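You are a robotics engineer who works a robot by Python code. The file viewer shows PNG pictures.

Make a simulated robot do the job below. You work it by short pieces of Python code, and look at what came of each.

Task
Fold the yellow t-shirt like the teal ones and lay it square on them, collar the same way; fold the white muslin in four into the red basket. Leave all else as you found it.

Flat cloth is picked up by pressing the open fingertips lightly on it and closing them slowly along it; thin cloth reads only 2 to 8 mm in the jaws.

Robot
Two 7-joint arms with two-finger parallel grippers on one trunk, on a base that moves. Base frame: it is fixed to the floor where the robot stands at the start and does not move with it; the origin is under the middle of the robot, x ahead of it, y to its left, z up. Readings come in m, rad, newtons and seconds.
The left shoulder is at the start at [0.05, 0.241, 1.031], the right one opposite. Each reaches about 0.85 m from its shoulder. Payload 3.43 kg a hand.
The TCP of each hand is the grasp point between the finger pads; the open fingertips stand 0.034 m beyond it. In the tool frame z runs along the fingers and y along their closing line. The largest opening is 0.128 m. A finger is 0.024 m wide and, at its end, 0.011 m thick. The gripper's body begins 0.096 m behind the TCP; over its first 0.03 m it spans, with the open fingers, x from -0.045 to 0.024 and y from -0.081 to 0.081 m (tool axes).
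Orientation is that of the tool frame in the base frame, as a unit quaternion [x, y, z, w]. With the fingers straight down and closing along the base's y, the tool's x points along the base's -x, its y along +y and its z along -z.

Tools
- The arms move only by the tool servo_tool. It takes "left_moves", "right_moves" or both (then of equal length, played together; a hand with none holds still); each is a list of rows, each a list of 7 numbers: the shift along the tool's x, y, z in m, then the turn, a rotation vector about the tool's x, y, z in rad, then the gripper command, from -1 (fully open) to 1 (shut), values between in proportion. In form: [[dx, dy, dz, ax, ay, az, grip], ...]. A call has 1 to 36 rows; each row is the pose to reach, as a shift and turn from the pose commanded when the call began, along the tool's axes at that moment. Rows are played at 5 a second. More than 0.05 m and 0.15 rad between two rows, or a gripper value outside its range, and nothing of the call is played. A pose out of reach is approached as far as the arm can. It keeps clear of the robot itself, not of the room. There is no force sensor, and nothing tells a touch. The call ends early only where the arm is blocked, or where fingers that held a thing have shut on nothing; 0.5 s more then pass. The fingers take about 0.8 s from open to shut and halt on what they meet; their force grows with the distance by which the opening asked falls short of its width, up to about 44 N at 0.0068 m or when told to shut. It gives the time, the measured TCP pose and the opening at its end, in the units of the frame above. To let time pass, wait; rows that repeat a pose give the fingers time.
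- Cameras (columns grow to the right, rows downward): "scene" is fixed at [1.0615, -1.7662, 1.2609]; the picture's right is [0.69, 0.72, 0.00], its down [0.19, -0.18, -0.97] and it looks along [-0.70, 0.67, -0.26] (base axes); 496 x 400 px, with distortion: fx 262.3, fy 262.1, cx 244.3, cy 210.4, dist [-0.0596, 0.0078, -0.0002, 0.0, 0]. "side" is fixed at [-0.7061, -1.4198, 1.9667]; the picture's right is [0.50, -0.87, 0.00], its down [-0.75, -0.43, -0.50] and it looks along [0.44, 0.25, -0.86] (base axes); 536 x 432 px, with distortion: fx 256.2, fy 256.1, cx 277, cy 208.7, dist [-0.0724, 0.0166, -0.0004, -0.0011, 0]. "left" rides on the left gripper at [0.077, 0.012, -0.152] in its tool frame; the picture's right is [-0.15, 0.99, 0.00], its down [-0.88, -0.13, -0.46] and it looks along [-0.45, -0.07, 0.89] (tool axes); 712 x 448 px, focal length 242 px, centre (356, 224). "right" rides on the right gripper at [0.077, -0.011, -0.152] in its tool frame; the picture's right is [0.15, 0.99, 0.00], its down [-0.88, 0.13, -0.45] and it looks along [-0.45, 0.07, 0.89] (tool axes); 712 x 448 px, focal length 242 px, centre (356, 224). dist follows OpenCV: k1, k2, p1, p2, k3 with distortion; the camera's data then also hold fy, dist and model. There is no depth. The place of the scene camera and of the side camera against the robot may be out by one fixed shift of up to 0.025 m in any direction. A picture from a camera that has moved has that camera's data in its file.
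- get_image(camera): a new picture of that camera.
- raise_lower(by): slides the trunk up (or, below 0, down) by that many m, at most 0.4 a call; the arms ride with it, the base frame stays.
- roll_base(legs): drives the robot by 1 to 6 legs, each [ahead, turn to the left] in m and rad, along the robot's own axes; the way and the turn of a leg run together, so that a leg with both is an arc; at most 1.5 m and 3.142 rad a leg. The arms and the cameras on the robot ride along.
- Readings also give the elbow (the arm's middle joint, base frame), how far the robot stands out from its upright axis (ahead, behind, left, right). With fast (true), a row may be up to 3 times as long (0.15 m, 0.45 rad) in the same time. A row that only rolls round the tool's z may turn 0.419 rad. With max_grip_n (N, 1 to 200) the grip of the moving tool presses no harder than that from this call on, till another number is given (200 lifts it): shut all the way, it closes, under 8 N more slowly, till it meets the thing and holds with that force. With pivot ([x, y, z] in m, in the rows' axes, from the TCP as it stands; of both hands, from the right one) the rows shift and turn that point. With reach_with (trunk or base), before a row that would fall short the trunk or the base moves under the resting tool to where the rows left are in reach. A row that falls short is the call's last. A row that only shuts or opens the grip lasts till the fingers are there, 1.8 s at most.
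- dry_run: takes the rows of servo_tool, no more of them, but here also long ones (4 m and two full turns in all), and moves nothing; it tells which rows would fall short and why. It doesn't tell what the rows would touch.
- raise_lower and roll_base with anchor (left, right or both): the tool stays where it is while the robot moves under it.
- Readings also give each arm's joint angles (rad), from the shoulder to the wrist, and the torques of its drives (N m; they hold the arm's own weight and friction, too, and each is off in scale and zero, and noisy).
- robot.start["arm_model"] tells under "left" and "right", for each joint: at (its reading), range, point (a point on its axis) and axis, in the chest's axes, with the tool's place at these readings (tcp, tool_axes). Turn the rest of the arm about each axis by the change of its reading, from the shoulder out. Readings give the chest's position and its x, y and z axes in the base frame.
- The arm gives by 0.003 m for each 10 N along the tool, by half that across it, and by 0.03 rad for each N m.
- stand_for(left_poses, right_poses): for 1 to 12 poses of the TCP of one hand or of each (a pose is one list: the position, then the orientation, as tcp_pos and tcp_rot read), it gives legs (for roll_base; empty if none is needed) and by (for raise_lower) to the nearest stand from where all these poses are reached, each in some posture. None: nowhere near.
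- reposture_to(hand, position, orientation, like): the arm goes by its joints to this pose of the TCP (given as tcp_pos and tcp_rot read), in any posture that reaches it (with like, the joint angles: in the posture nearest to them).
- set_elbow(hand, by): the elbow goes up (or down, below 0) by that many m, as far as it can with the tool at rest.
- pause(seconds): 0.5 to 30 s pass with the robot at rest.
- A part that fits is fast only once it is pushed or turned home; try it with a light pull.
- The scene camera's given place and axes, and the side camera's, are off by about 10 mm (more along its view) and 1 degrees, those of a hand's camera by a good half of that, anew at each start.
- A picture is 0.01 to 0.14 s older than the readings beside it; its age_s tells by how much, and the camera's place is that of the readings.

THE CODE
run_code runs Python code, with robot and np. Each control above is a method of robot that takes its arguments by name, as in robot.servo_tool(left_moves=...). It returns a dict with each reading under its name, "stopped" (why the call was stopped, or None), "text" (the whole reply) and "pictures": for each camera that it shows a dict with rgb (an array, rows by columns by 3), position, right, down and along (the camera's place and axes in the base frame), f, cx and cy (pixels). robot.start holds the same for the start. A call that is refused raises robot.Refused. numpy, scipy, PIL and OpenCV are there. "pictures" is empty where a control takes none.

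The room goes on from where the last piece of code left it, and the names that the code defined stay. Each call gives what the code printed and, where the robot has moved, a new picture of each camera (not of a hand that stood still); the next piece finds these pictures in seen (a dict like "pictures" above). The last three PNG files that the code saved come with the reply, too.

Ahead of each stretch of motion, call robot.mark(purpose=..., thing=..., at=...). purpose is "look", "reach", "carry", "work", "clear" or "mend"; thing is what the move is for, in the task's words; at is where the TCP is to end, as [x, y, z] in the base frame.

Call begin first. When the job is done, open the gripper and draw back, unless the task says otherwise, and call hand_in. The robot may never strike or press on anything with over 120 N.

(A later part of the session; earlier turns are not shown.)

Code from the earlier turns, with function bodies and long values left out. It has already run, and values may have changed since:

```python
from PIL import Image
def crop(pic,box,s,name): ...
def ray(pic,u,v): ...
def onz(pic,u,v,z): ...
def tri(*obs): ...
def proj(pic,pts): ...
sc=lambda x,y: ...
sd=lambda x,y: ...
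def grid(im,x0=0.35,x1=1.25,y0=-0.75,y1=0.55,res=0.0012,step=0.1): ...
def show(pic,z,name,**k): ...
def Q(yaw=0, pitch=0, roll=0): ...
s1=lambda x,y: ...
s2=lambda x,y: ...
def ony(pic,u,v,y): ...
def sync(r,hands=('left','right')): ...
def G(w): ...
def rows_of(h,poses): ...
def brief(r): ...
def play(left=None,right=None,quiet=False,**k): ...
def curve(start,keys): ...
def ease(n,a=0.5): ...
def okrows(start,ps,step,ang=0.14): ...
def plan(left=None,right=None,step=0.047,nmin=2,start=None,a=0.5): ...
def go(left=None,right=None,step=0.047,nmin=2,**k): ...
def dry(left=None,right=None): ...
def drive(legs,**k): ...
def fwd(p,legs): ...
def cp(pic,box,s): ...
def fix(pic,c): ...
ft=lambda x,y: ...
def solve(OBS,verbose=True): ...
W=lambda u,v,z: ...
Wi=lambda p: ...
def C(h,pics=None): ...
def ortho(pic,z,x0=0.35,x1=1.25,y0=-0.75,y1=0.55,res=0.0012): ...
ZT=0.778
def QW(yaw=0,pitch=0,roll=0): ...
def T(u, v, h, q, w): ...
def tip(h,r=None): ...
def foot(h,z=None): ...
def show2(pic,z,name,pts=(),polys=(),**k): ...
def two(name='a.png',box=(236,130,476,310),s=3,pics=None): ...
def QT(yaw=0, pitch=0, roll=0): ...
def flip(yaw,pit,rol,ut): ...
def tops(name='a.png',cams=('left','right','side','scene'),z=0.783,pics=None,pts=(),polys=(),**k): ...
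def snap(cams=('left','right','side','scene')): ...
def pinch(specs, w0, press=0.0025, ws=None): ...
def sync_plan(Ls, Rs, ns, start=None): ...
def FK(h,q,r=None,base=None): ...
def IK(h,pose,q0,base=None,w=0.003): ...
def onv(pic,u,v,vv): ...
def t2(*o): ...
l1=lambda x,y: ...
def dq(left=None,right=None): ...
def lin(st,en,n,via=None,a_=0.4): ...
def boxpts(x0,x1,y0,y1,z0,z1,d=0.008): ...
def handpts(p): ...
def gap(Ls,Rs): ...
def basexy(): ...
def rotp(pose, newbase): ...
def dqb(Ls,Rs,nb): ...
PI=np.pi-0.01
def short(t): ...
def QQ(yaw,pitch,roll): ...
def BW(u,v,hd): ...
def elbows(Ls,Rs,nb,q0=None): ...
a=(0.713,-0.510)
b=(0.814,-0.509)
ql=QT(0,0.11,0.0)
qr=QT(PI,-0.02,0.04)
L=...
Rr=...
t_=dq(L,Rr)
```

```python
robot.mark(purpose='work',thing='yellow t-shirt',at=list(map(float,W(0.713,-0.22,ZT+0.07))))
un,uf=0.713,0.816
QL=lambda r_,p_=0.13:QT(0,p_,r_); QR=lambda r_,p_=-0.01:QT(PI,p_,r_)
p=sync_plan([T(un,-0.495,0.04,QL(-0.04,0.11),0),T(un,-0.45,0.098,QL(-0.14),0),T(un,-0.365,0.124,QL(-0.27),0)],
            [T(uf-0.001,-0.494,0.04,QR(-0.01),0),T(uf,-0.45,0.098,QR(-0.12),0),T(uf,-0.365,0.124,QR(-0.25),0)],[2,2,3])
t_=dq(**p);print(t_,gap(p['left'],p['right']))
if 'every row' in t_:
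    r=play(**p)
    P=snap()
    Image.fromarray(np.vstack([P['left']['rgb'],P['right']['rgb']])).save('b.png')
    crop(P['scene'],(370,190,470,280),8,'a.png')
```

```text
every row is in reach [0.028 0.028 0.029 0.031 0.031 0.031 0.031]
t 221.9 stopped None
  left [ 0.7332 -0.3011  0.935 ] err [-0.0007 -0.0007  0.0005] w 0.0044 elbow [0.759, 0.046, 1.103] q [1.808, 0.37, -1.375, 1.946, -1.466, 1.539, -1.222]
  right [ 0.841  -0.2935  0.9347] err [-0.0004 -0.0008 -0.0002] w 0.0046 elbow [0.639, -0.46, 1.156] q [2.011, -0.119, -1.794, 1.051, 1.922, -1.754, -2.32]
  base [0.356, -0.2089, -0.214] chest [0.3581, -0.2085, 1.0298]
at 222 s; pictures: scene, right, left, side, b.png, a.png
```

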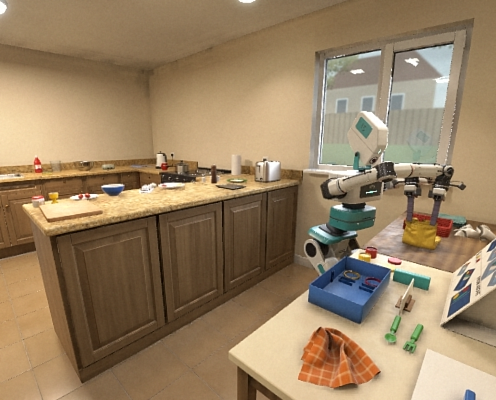

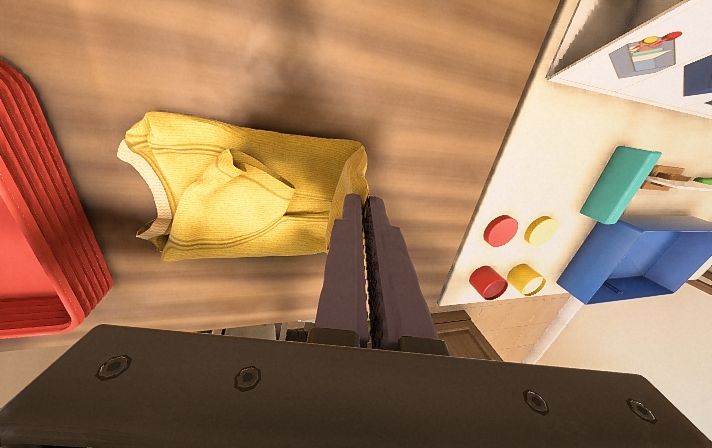

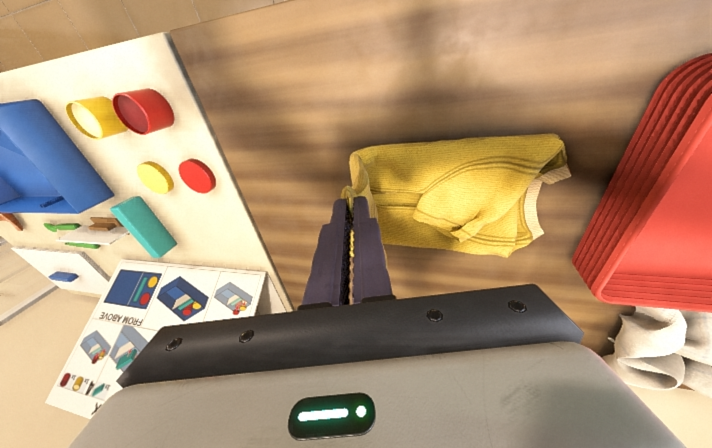

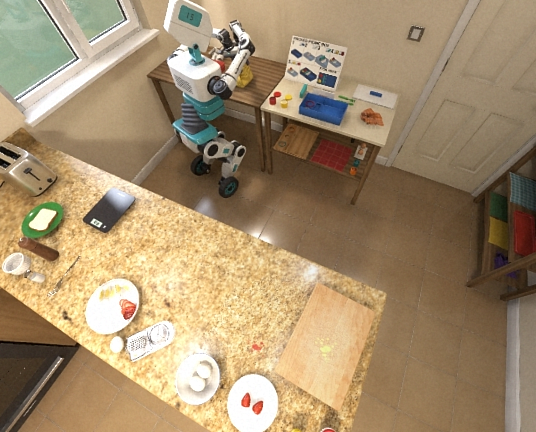

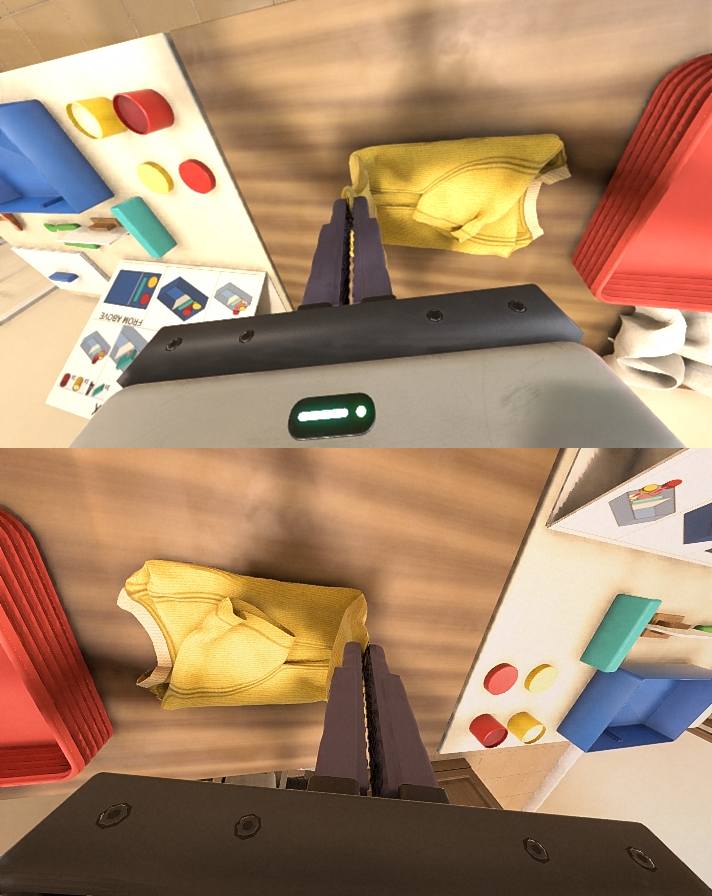

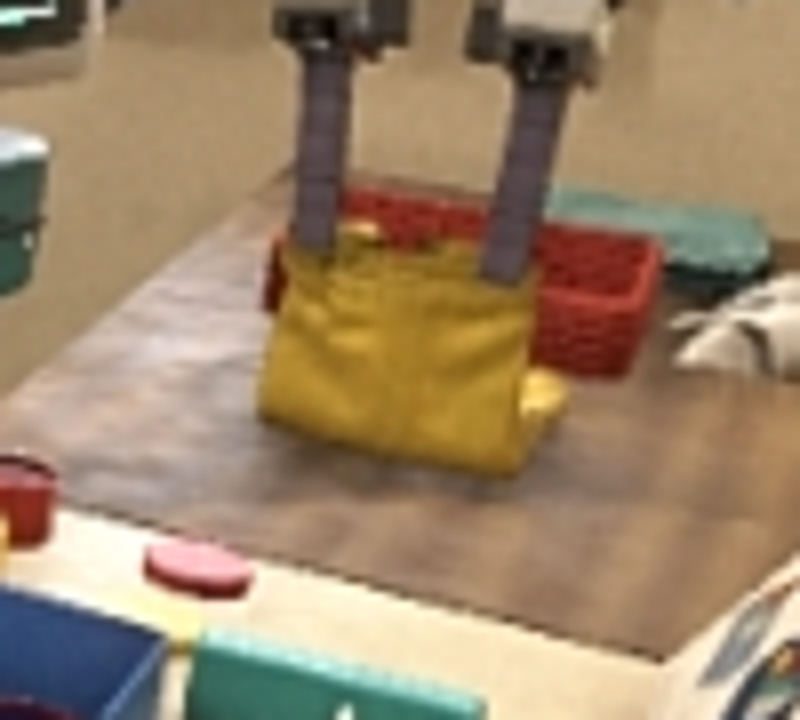

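```python
tops('a.png',cams=('left','right'),pics=P,z=0.787,x0=0.6,x1=0.95,y0=-0.5,y1=-0.08,res=0.0007)
r=drive([[0,0.4]],anchor='both')
print(tip('left'),tip('right'))
P=snap()
tops('b.png',cams=('left','right'),pics=P,z=0.787,x0=0.6,x1=0.95,y0=-0.5,y1=-0.08,res=0.0007)
```

```text
t 228.4 stopped None
  left [ 0.7342 -0.3     0.9349] err [0. 0. 0.] w 0.0044 elbow [0.664, 0.052, 1.104] q [1.798, -0.07, -1.37, 1.59, -1.473, 1.484, -1.536]
  right [ 0.8414 -0.2924  0.9349] err [0. 0. 0.] w 0.0046 elbow [0.721, -0.51, 1.167] q [2.089, 0.466, -1.862, 1.585, 1.936, -1.761, -1.991]
  base [0.3586, -0.2104, 0.183] chest [0.3581, -0.2085, 1.0309]
[ 0.7133 -0.3645  0.1244] [ 0.816  -0.3647  0.124 ]
at 228 s; pictures: scene, side, a.png, b.png
```

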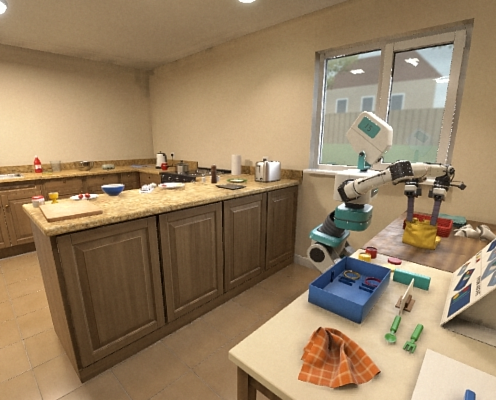

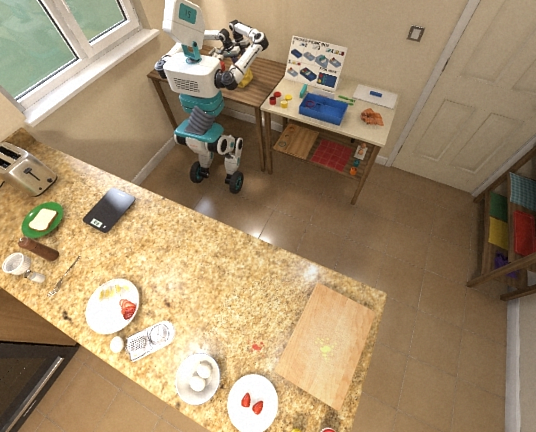

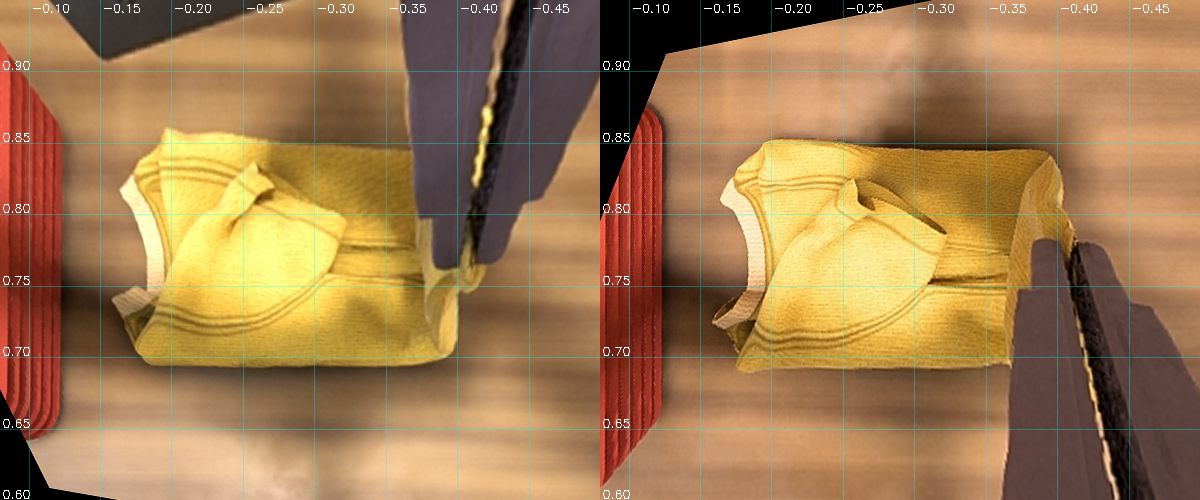

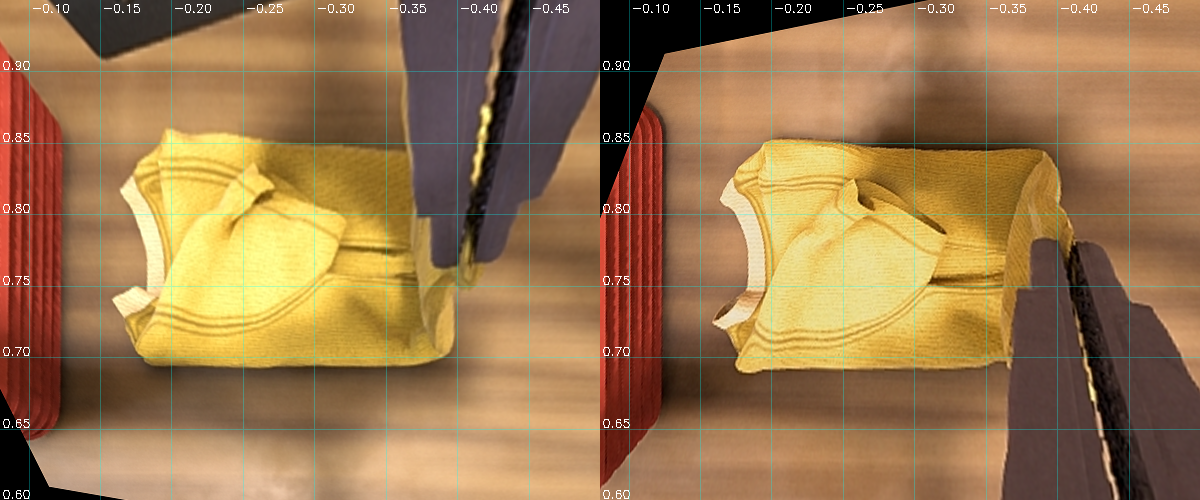

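```python
un,uf=0.717,0.822
Lk=[T(0.715,-0.30,0.105,QL(-0.36),0),T(un,-0.25,0.064,QL(-0.44),0),T(un,-0.227,0.036,QL(-0.46),0)]
Rk=[T(0.819,-0.303,0.105,QR(-0.34,0.02),0),T(uf,-0.255,0.064,QR(-0.40,0.04),0),T(uf,-0.233,0.036,QR(-0.42,0.05),0)]
p=sync_plan(Lk,Rk,[2,2,2])
t_=dq(p['left']+[T(un,-0.175,0.04,QL(-0.46),0.02)],p['right']+[T(uf,-0.18,0.04,QR(-0.42,0.05),0.02)]);print(t_,gap(p['left'],p['right']))
if 'every row' in t_:
    r=play(**p)
    P=snap()
    tops('a.png',cams=('left','right'),pics=P,z=0.79,x0=0.6,x1=0.95,y0=-0.5,y1=-0.08,res=0.0007)
    two('b.png',pics=P,box=(206,100,506,320),s=2)
```

```text
every row is in reach [0.03  0.028 0.027 0.026 0.026 0.025]
t 230.5 stopped None
  left [ 0.7261 -0.1564  0.844 ] err [-0.0007  0.0002 -0.0002] w 0.0044 elbow [0.605, 0.231, 1.012] q [1.492, 0.55, -1.408, 2.098, -1.641, 1.237, -1.669]
  right [ 0.8342 -0.155   0.8451] err [-0.0005  0.0004  0.0001] w 0.0046 elbow [0.734, -0.343, 1.121] q [1.892, -0.068, -1.941, 1.215, 1.848, -1.728, -1.861]
  base [0.3586, -0.2104, 0.183] chest [0.358, -0.2083, 1.0306]
at 231 s; pictures: scene, right, left, side, a.png, b.png
```

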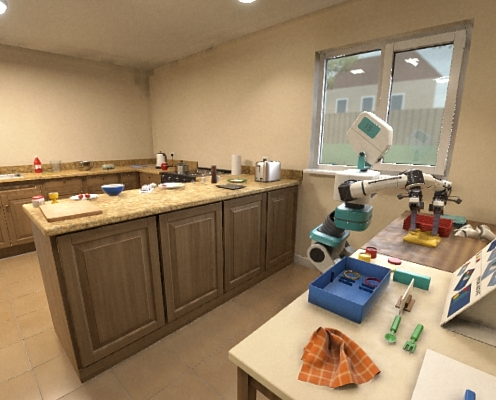

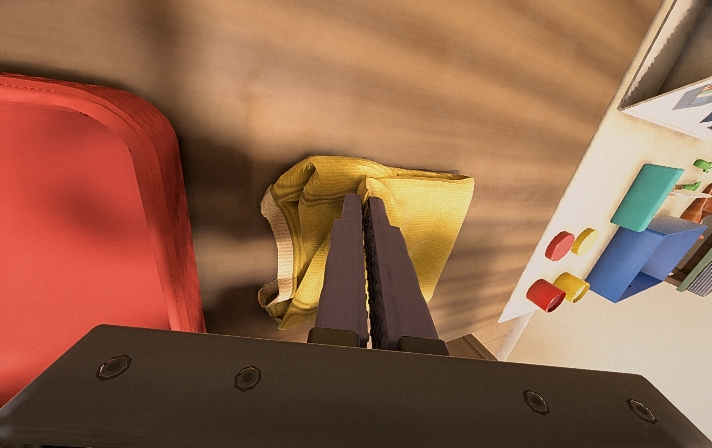

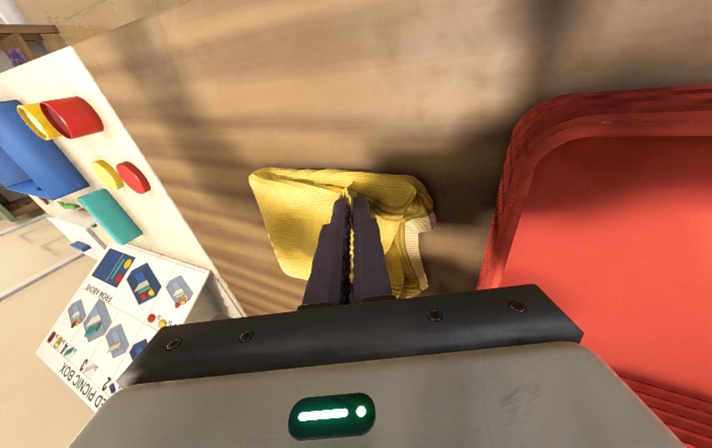

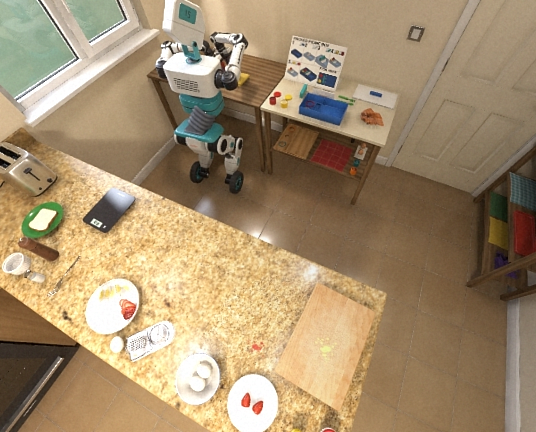

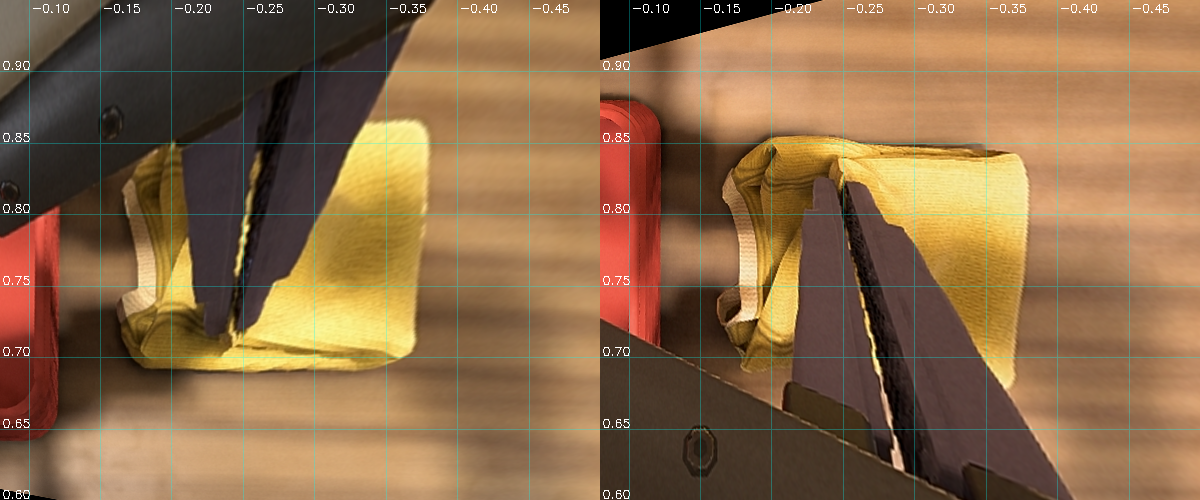

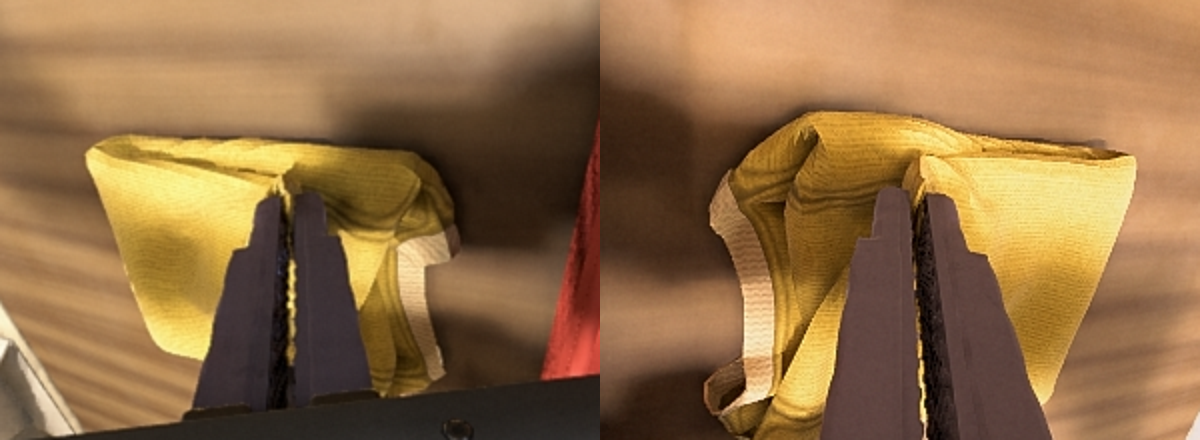

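```python
robot.mark(purpose='clear',thing='yellow t-shirt',at=list(map(float,W(un,-0.19,ZT+0.1))))
L=[T(un,-0.227,0.036,QL(-0.46),0.02),T(un,-0.215,0.037,QL(-0.46),0.02),T(un,-0.195,0.038,QL(-0.46),0.02),T(un,-0.177,0.043,QL(-0.44),0.02),T(un-0.002,-0.18,0.06,QL(-0.33),0.035),T(un-0.004,-0.195,0.07,QL(-0.22),0.05)]
Rr=[T(uf,-0.233,0.036,QR(-0.42,0.05),0.02),T(uf,-0.221,0.037,QR(-0.42,0.05),0.02),T(uf,-0.2,0.038,QR(-0.42,0.05),0.02),T(uf,-0.182,0.043,QR(-0.41,0.05),0.02),T(uf+0.002,-0.186,0.06,QR(-0.31,0.05),0.035),T(uf+0.005,-0.203,0.07,QR(-0.22,0.05),0.05)]
t_=dq(L,Rr);print(t_,gap(L,Rr))
if 'every row' in t_:
    r=play(L,Rr)
    P=snap()
    tops('a.png',cams=('left','right'),pics=P,z=0.795,x0=0.62,x1=0.92,y0=-0.42,y1=-0.08,res=0.0005)
    two('b.png',pics=P,box=(206,100,506,320),s=3)
```

```text
every row is in reach [0.025 0.025 0.025 0.025 0.029 0.034]
t 237.2 stopped None
  left [ 0.7203 -0.1311  0.881 ] err [-0.0006  0.0015  0.0001] w 0.0503 elbow [0.622, 0.207, 1.062] q [1.667, 0.454, -1.403, 2.039, -1.513, 1.491, -1.632]
  right [ 0.8372 -0.1313  0.8809] err [-0.0007  0.0002 -0.0002] w 0.0496 elbow [0.735, -0.368, 1.138] q [1.939, 0.016, -1.843, 1.248, 1.892, -1.646, -1.874]
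  base [0.3586, -0.2103, 0.183] chest [0.3581, -0.2081, 1.0317]
at 237 s; pictures: scene, right, left, side, a.png, b.png
```

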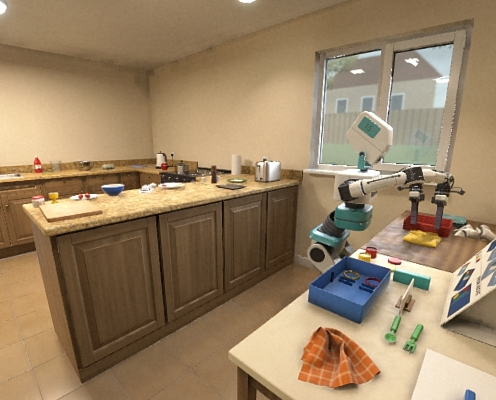

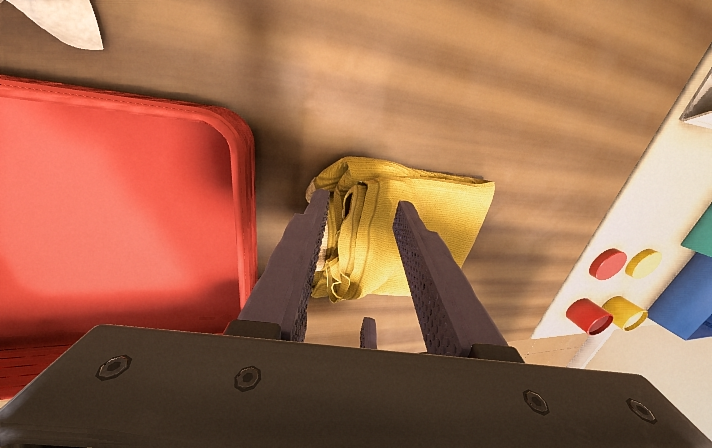

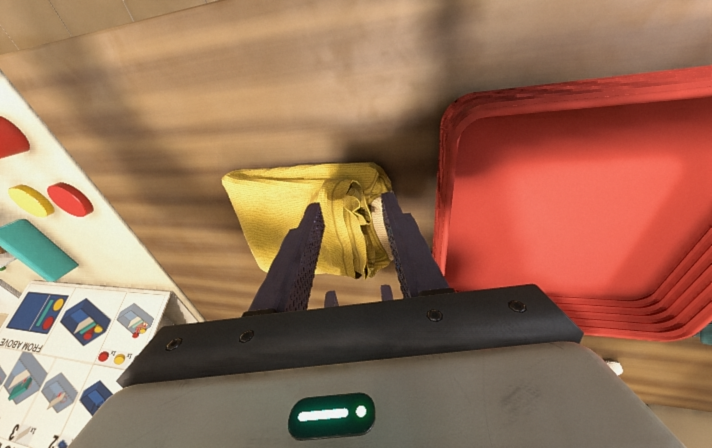

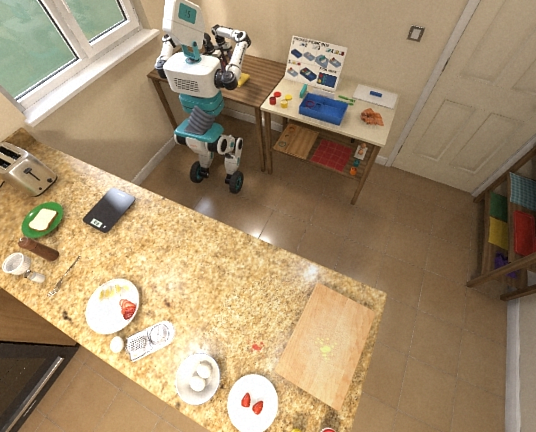

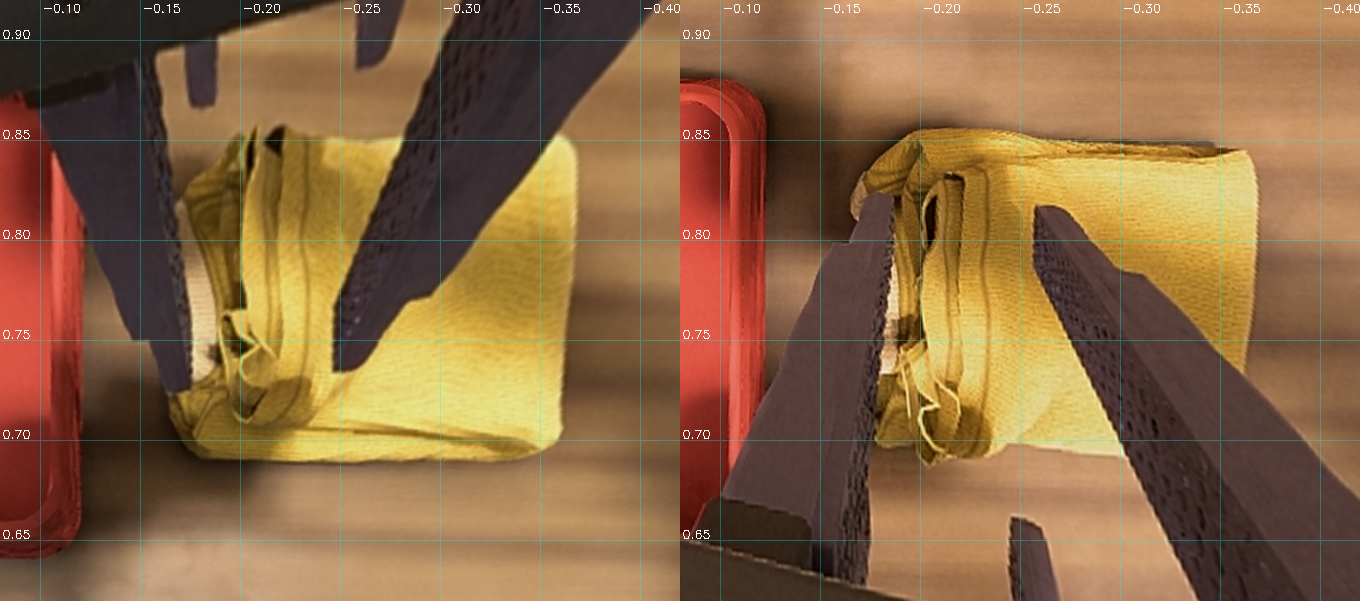

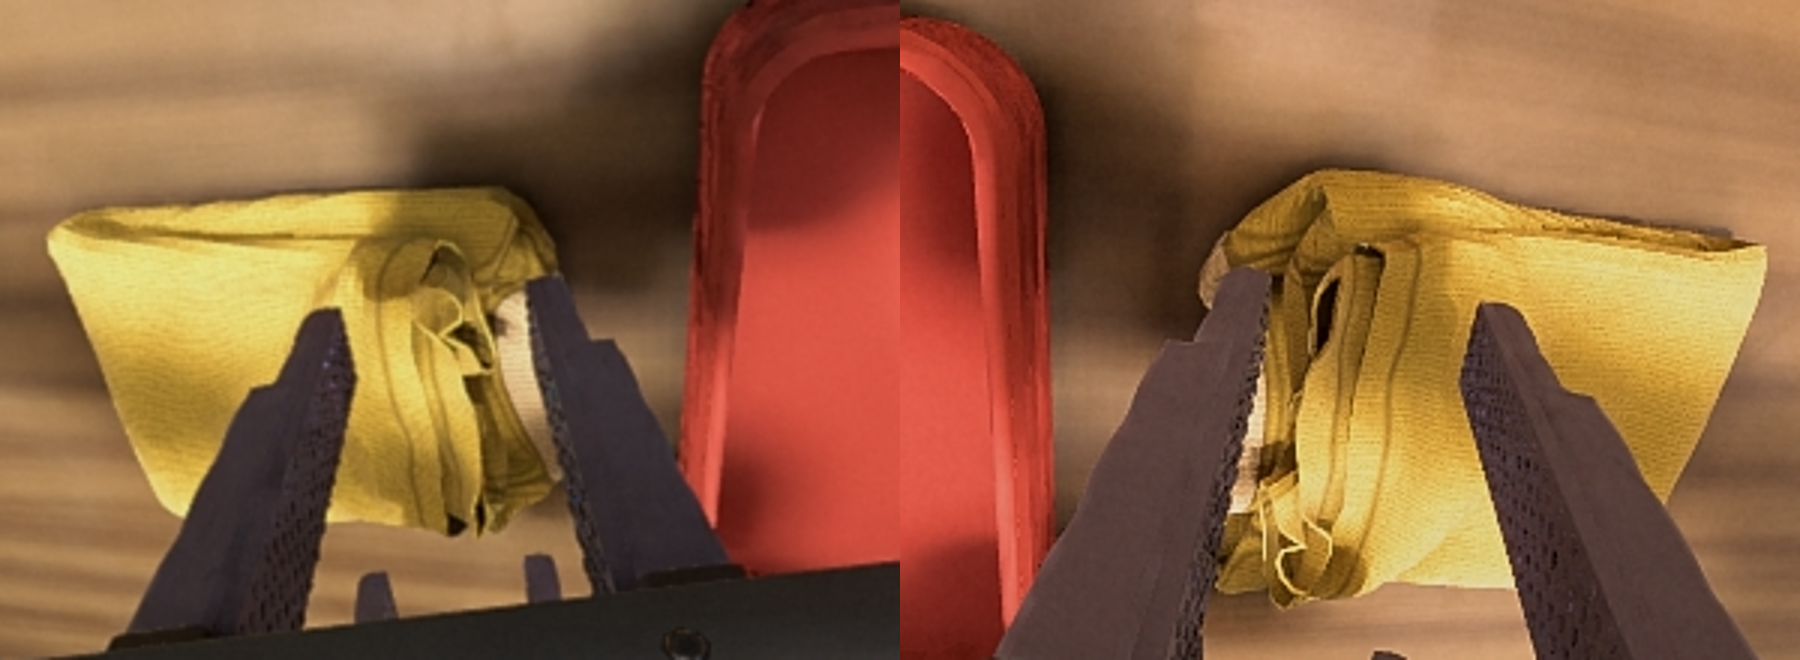

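```python
un,uf=0.715,0.826
robot.mark(purpose='reach',thing='yellow t-shirt',at=list(map(float,W(un,-0.2,ZT+0.04))))
PL,PR=0.12,0.03
L=[T(un,-0.191,0.045,QL(-0.14,PL),0.065),T(un,-0.191,0.025,QL(-0.11,PL),0.065),T(un,-0.191,0.012,QL(-0.11,PL),0.065),T(un,-0.191,0.0058,QL(-0.11,PL),0.065)]
Rr=[T(uf,-0.196,0.045,QR(-0.14,PR),0.067),T(uf,-0.196,0.025,QR(-0.11,PR),0.067),T(uf,-0.196,0.012,QR(-0.11,PR),0.067),T(uf,-0.196,0.0048,QR(-0.11,PR),0.067)]
t_=dq(L,Rr);print(t_,gap(L,Rr))
if 'every row' in t_:
    r=play(L,Rr)
    P=snap();print(tip('left'),tip('right'))
    tops('a.png',cams=('left','right'),pics=P,z=0.785,x0=0.62,x1=0.92,y0=-0.42,y1=-0.08,res=0.0005)
    two('b.png',pics=P,box=(256,130,456,290),s=4)
```

```text
every row is in reach [0.032 0.032 0.032 0.032]
t 238.6 stopped None
  left [ 0.7231 -0.1318  0.8198] err [-0.0001  0.0003  0.0024] w 0.0654 elbow [0.635, 0.187, 1.041] q [1.602, 0.38, -1.529, 2.005, -1.637, 1.487, -1.609]
  right [ 0.8374 -0.1283  0.8193] err [ 0.0001 -0.0001  0.0027] w 0.0667 elbow [0.749, -0.387, 1.106] q [1.836, 0.082, -1.874, 1.332, 1.84, -1.473, -1.84]
  base [0.3586, -0.2104, 0.183] chest [0.3574, -0.2087, 1.0307]
[ 0.7149 -0.1908  0.0083] [ 0.8261 -0.1962  0.0075]
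at 239 s; pictures: scene, right, left, side, a.png, b.png
```

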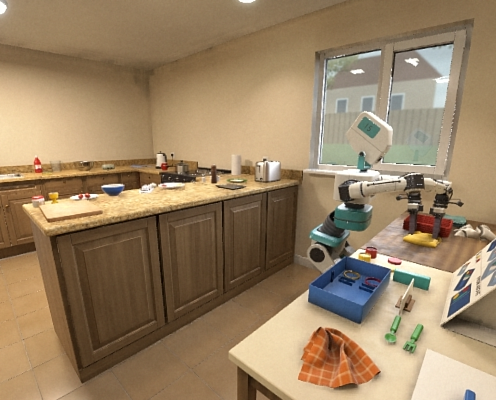

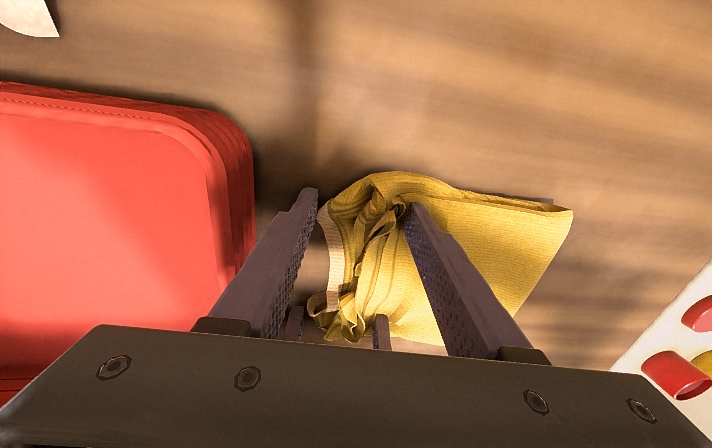

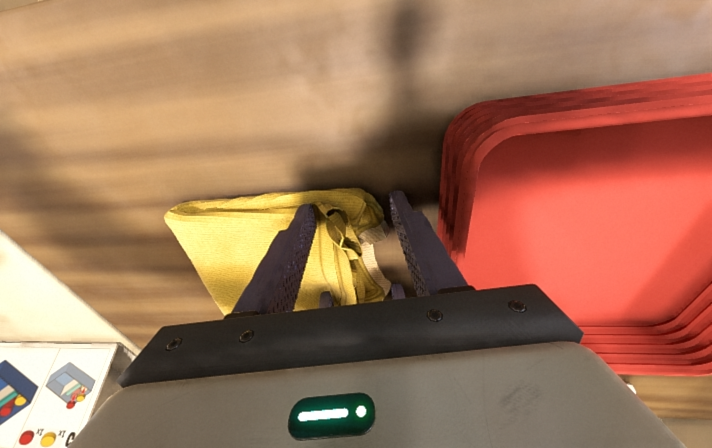

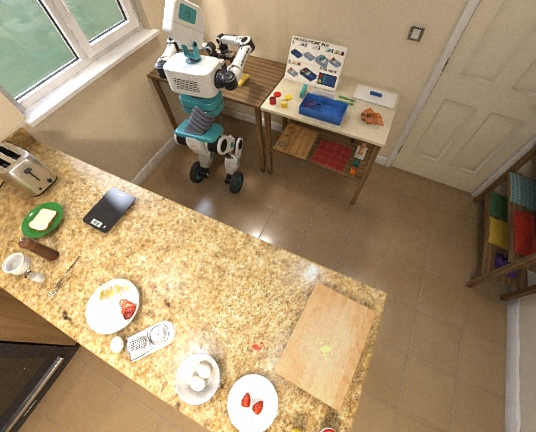

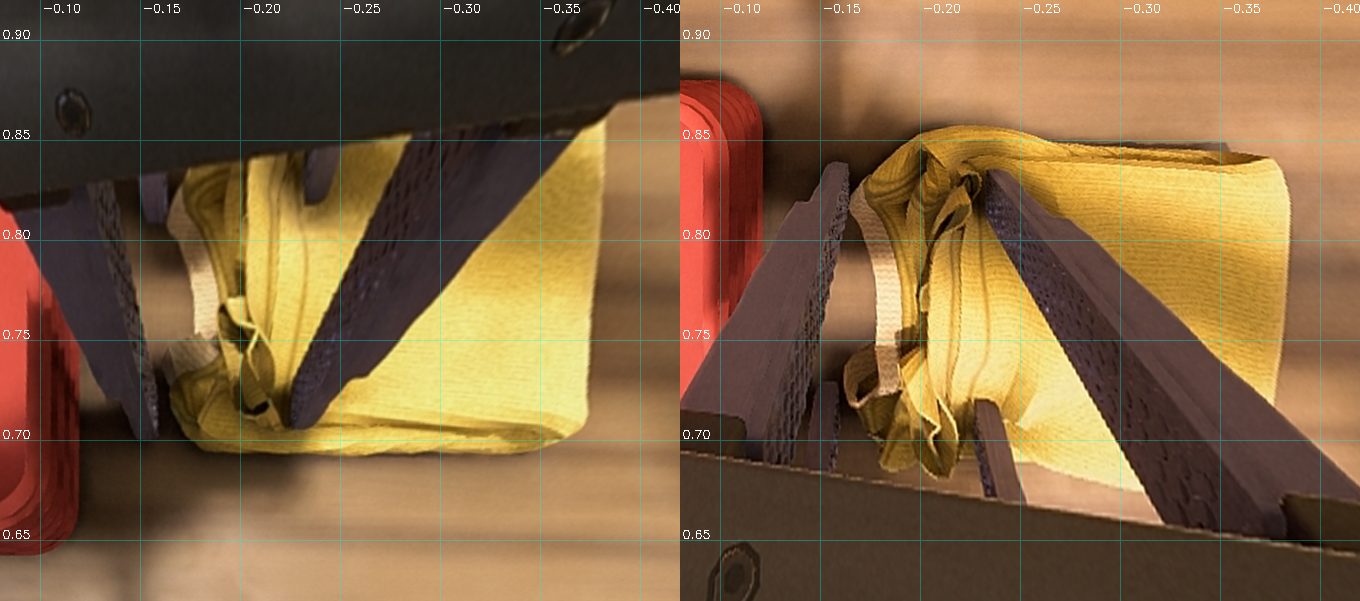

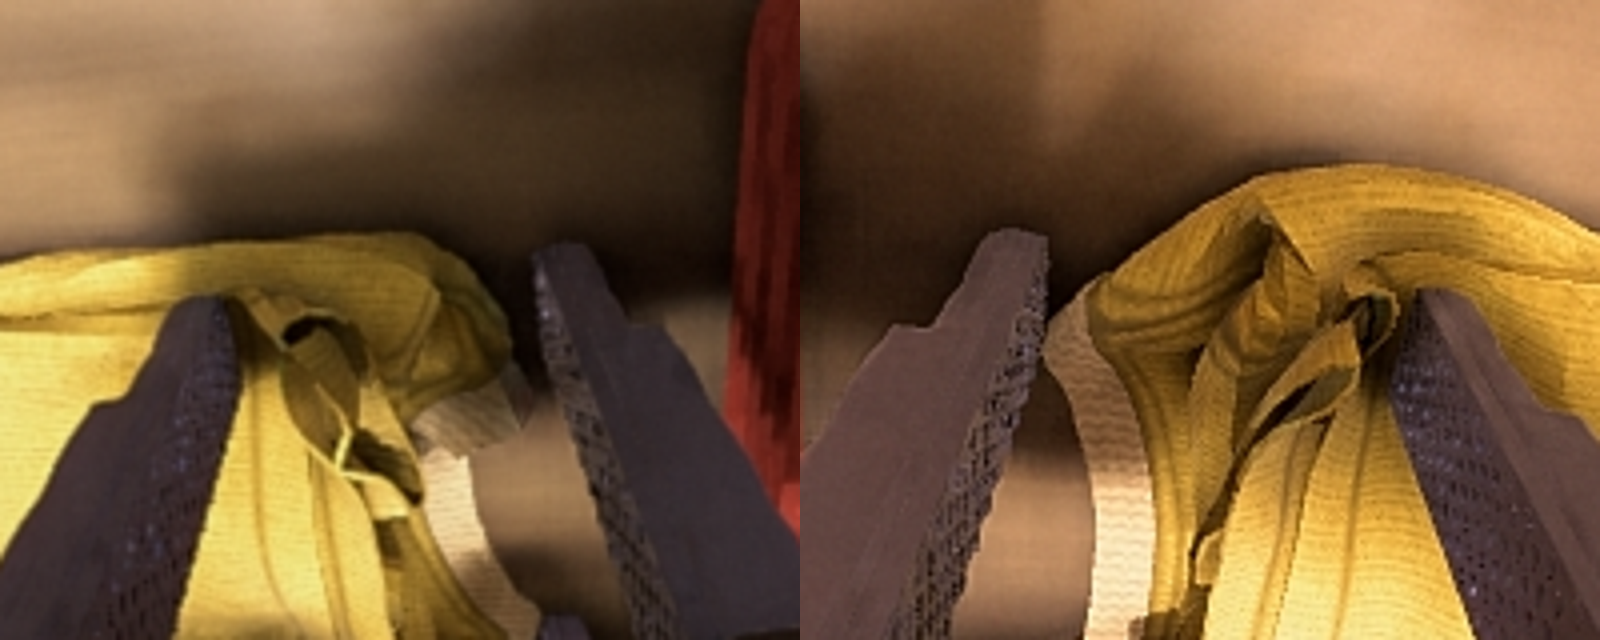

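```python
L=[T(un,-0.191-s,0.0056,QL(rl,PL),w) for s,rl,w in ((0.003,-0.12,0.05),(0.008,-0.14,0.036),(0.013,-0.16,0.022),(0.017,-0.17,0.012),(0.019,-0.17,0))]
Rr=[T(uf,-0.196-s,0.0048,QR(rl,PR),w) for s,rl,w in ((0.003,-0.12,0.051),(0.008,-0.14,0.037),(0.013,-0.16,0.022),(0.017,-0.17,0.012),(0.019,-0.17,0))]
r=play(L,Rr)
P=snap();print(tip('left'),tip('right'))
tops('a.png',cams=('left','right'),pics=P,z=0.785,x0=0.62,x1=0.92,y0=-0.42,y1=-0.08,res=0.0005)
two('b.png',pics=P,box=(256,130,456,330),s=4)
```

```text
t 240.8 stopped None
  left [ 0.7249 -0.1489  0.8206] err [0.0004 0.0001 0.0037] w 0.0082 elbow [0.637, 0.183, 1.035] q [1.583, 0.365, -1.515, 2.0, -1.653, 1.447, -1.6]
  right [ 0.837  -0.1455  0.8206] err [-0.0016 -0.0003  0.0043] w 0.0091 elbow [0.749, -0.389, 1.109] q [1.847, 0.089, -1.887, 1.349, 1.829, -1.52, -1.834]
  base [0.3586, -0.2104, 0.183] chest [0.3571, -0.2086, 1.0305]
[ 0.7156 -0.2098  0.0093] [ 0.8245 -0.2155  0.0092]
at 241 s; pictures: scene, right, left, side, a.png, b.png
```

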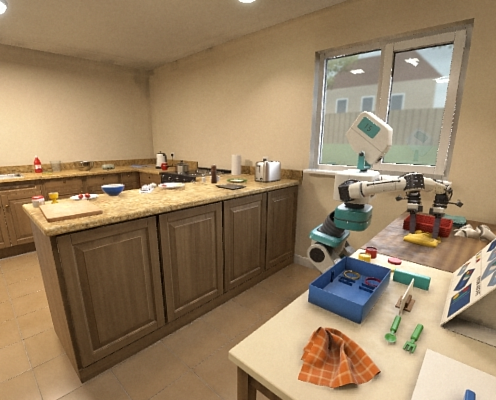

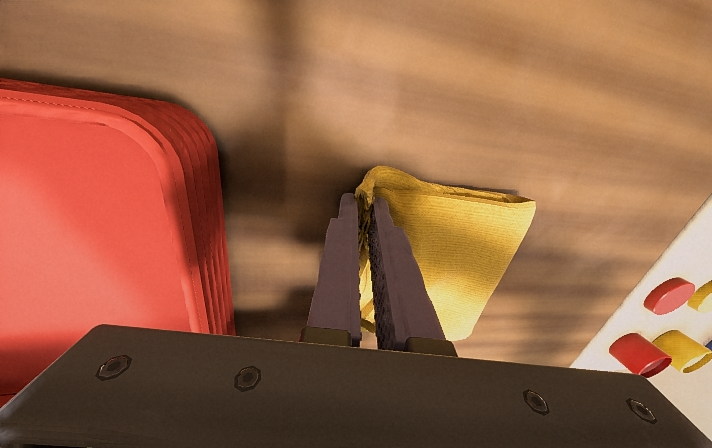

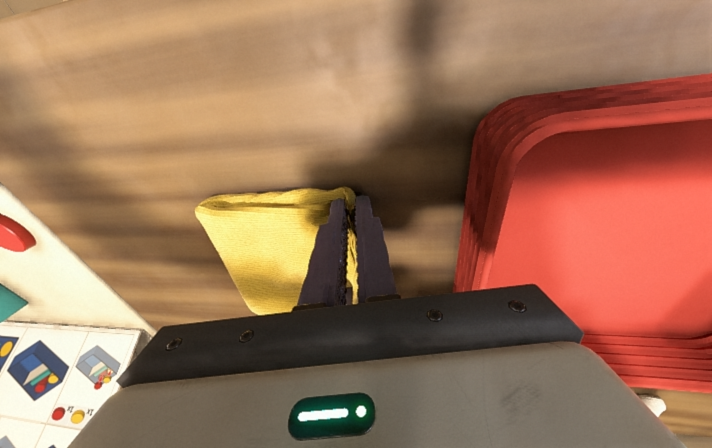

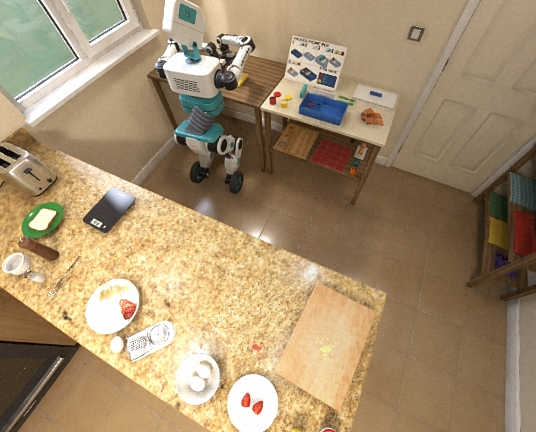

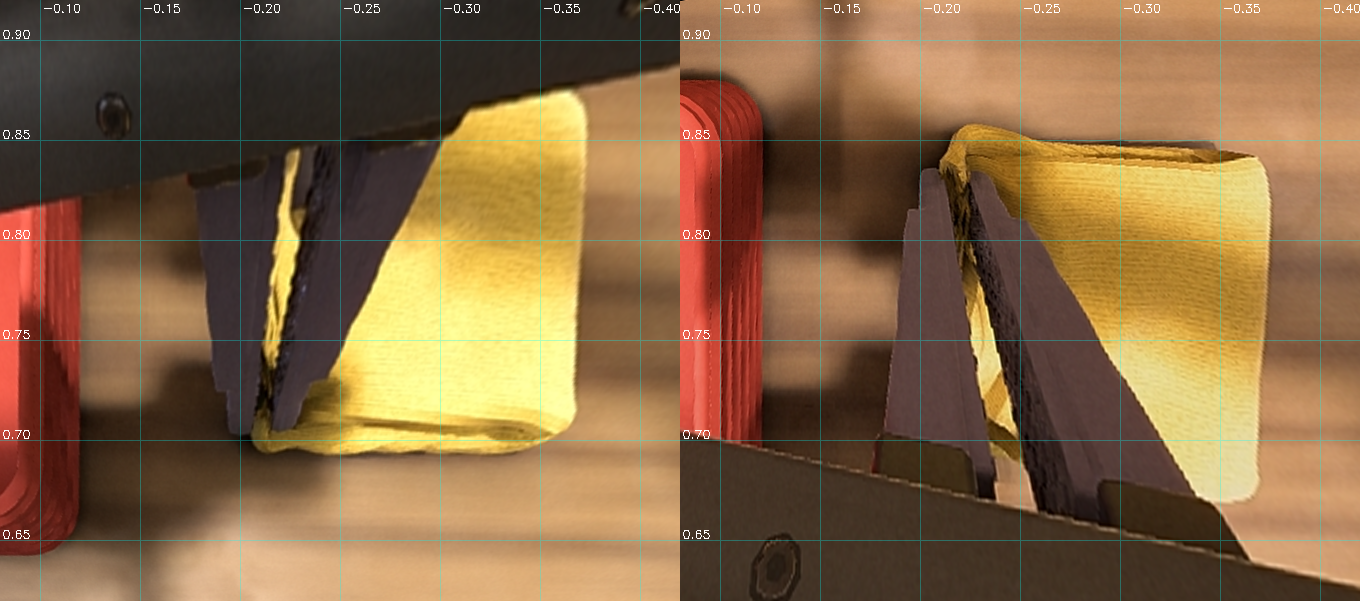

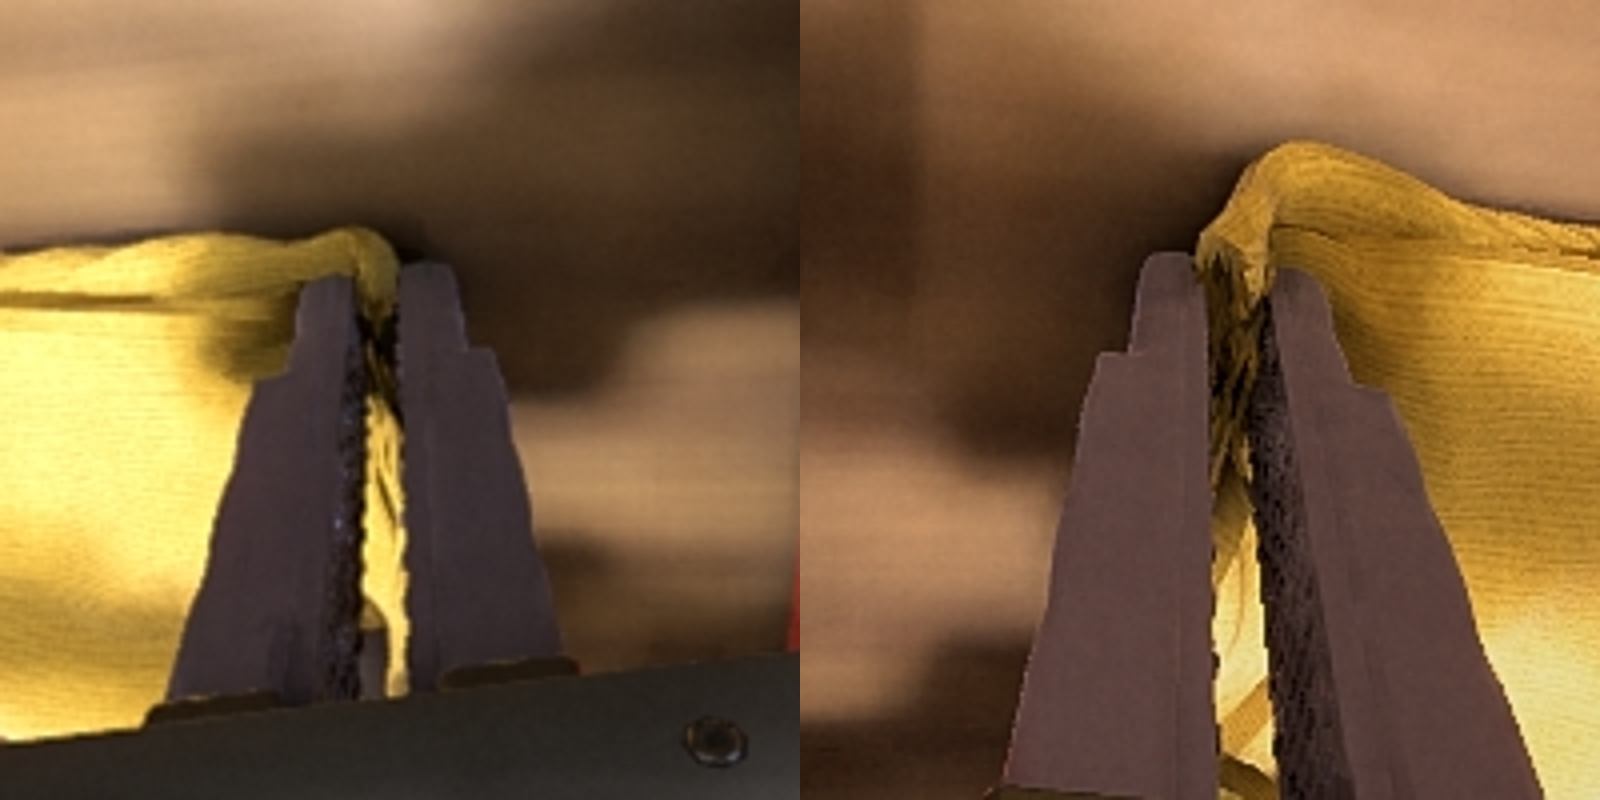

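```python
robot.mark(purpose='carry',thing='yellow t-shirt',at=list(map(float,W(0.805,0.23,ZT+0.09))))
Lk=[T(un,-0.222,0.045,QL(-0.15,PL),0),T(un+0.003,-0.265,0.115,QL(-0.08,0.15),0),T(un+0.015,-0.29,0.185,QL(-0.0,0.2),0)]
Rk=[T(uf,-0.227,0.045,QR(-0.15,PR),0),T(uf+0.004,-0.27,0.115,QR(-0.08,0.05),0),T(uf+0.017,-0.298,0.185,QR(-0.0,0.08),0)]
p=sync_plan(Lk,Rk,[2,3,3])
t_=dq(**p);print(t_,gap(p['left'],p['right']))
if 'every row' in t_:
    r=play(**p)
    P=snap()
    Image.fromarray(np.vstack([P['left']['rgb'],P['right']['rgb']])).save('b.png')
    crop(P['scene'],(380,180,480,270),8,'a.png')
sc=C('side',P)
for px in ((15,135),(200,215),(385,293)): print(Wi(onz(sc,*px,0.92)))
for px in ((28,122),(155,40),(25,110)): print(Wi(onz(sc,*px,1.0)))
```

```text
every row is in reach [0.032 0.032 0.033 0.034 0.035 0.036 0.037 0.038]
t 243.8 stopped None
  left [ 0.7432 -0.2331  0.9968] err [-0.0002  0.0004  0.0005] w 0.0078 elbow [0.644, 0.051, 1.163] q [2.0, -0.061, -1.368, 1.489, -1.349, 1.752, -1.648]
  right [ 0.8605 -0.2325  0.9979] err [-0.0002 -0.      0.001 ] w 0.0087 elbow [0.717, -0.502, 1.178] q [2.114, 0.438, -1.71, 1.449, 1.972, -1.693, -2.021]
  base [0.3586, -0.2104, 0.183] chest [0.3582, -0.2082, 1.0309]
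[-0.4339  0.6508  0.92  ]
[-0.4289 -0.7845  0.92  ]
[-0.4289 -1.6679  0.92  ]
[-0.3518  0.5213  1.    ]
[0.7151 0.3886 1.    ]
[-0.2815  0.647   1.    ]
at 244 s; pictures: scene, right, left, side, b.png, a.png
```

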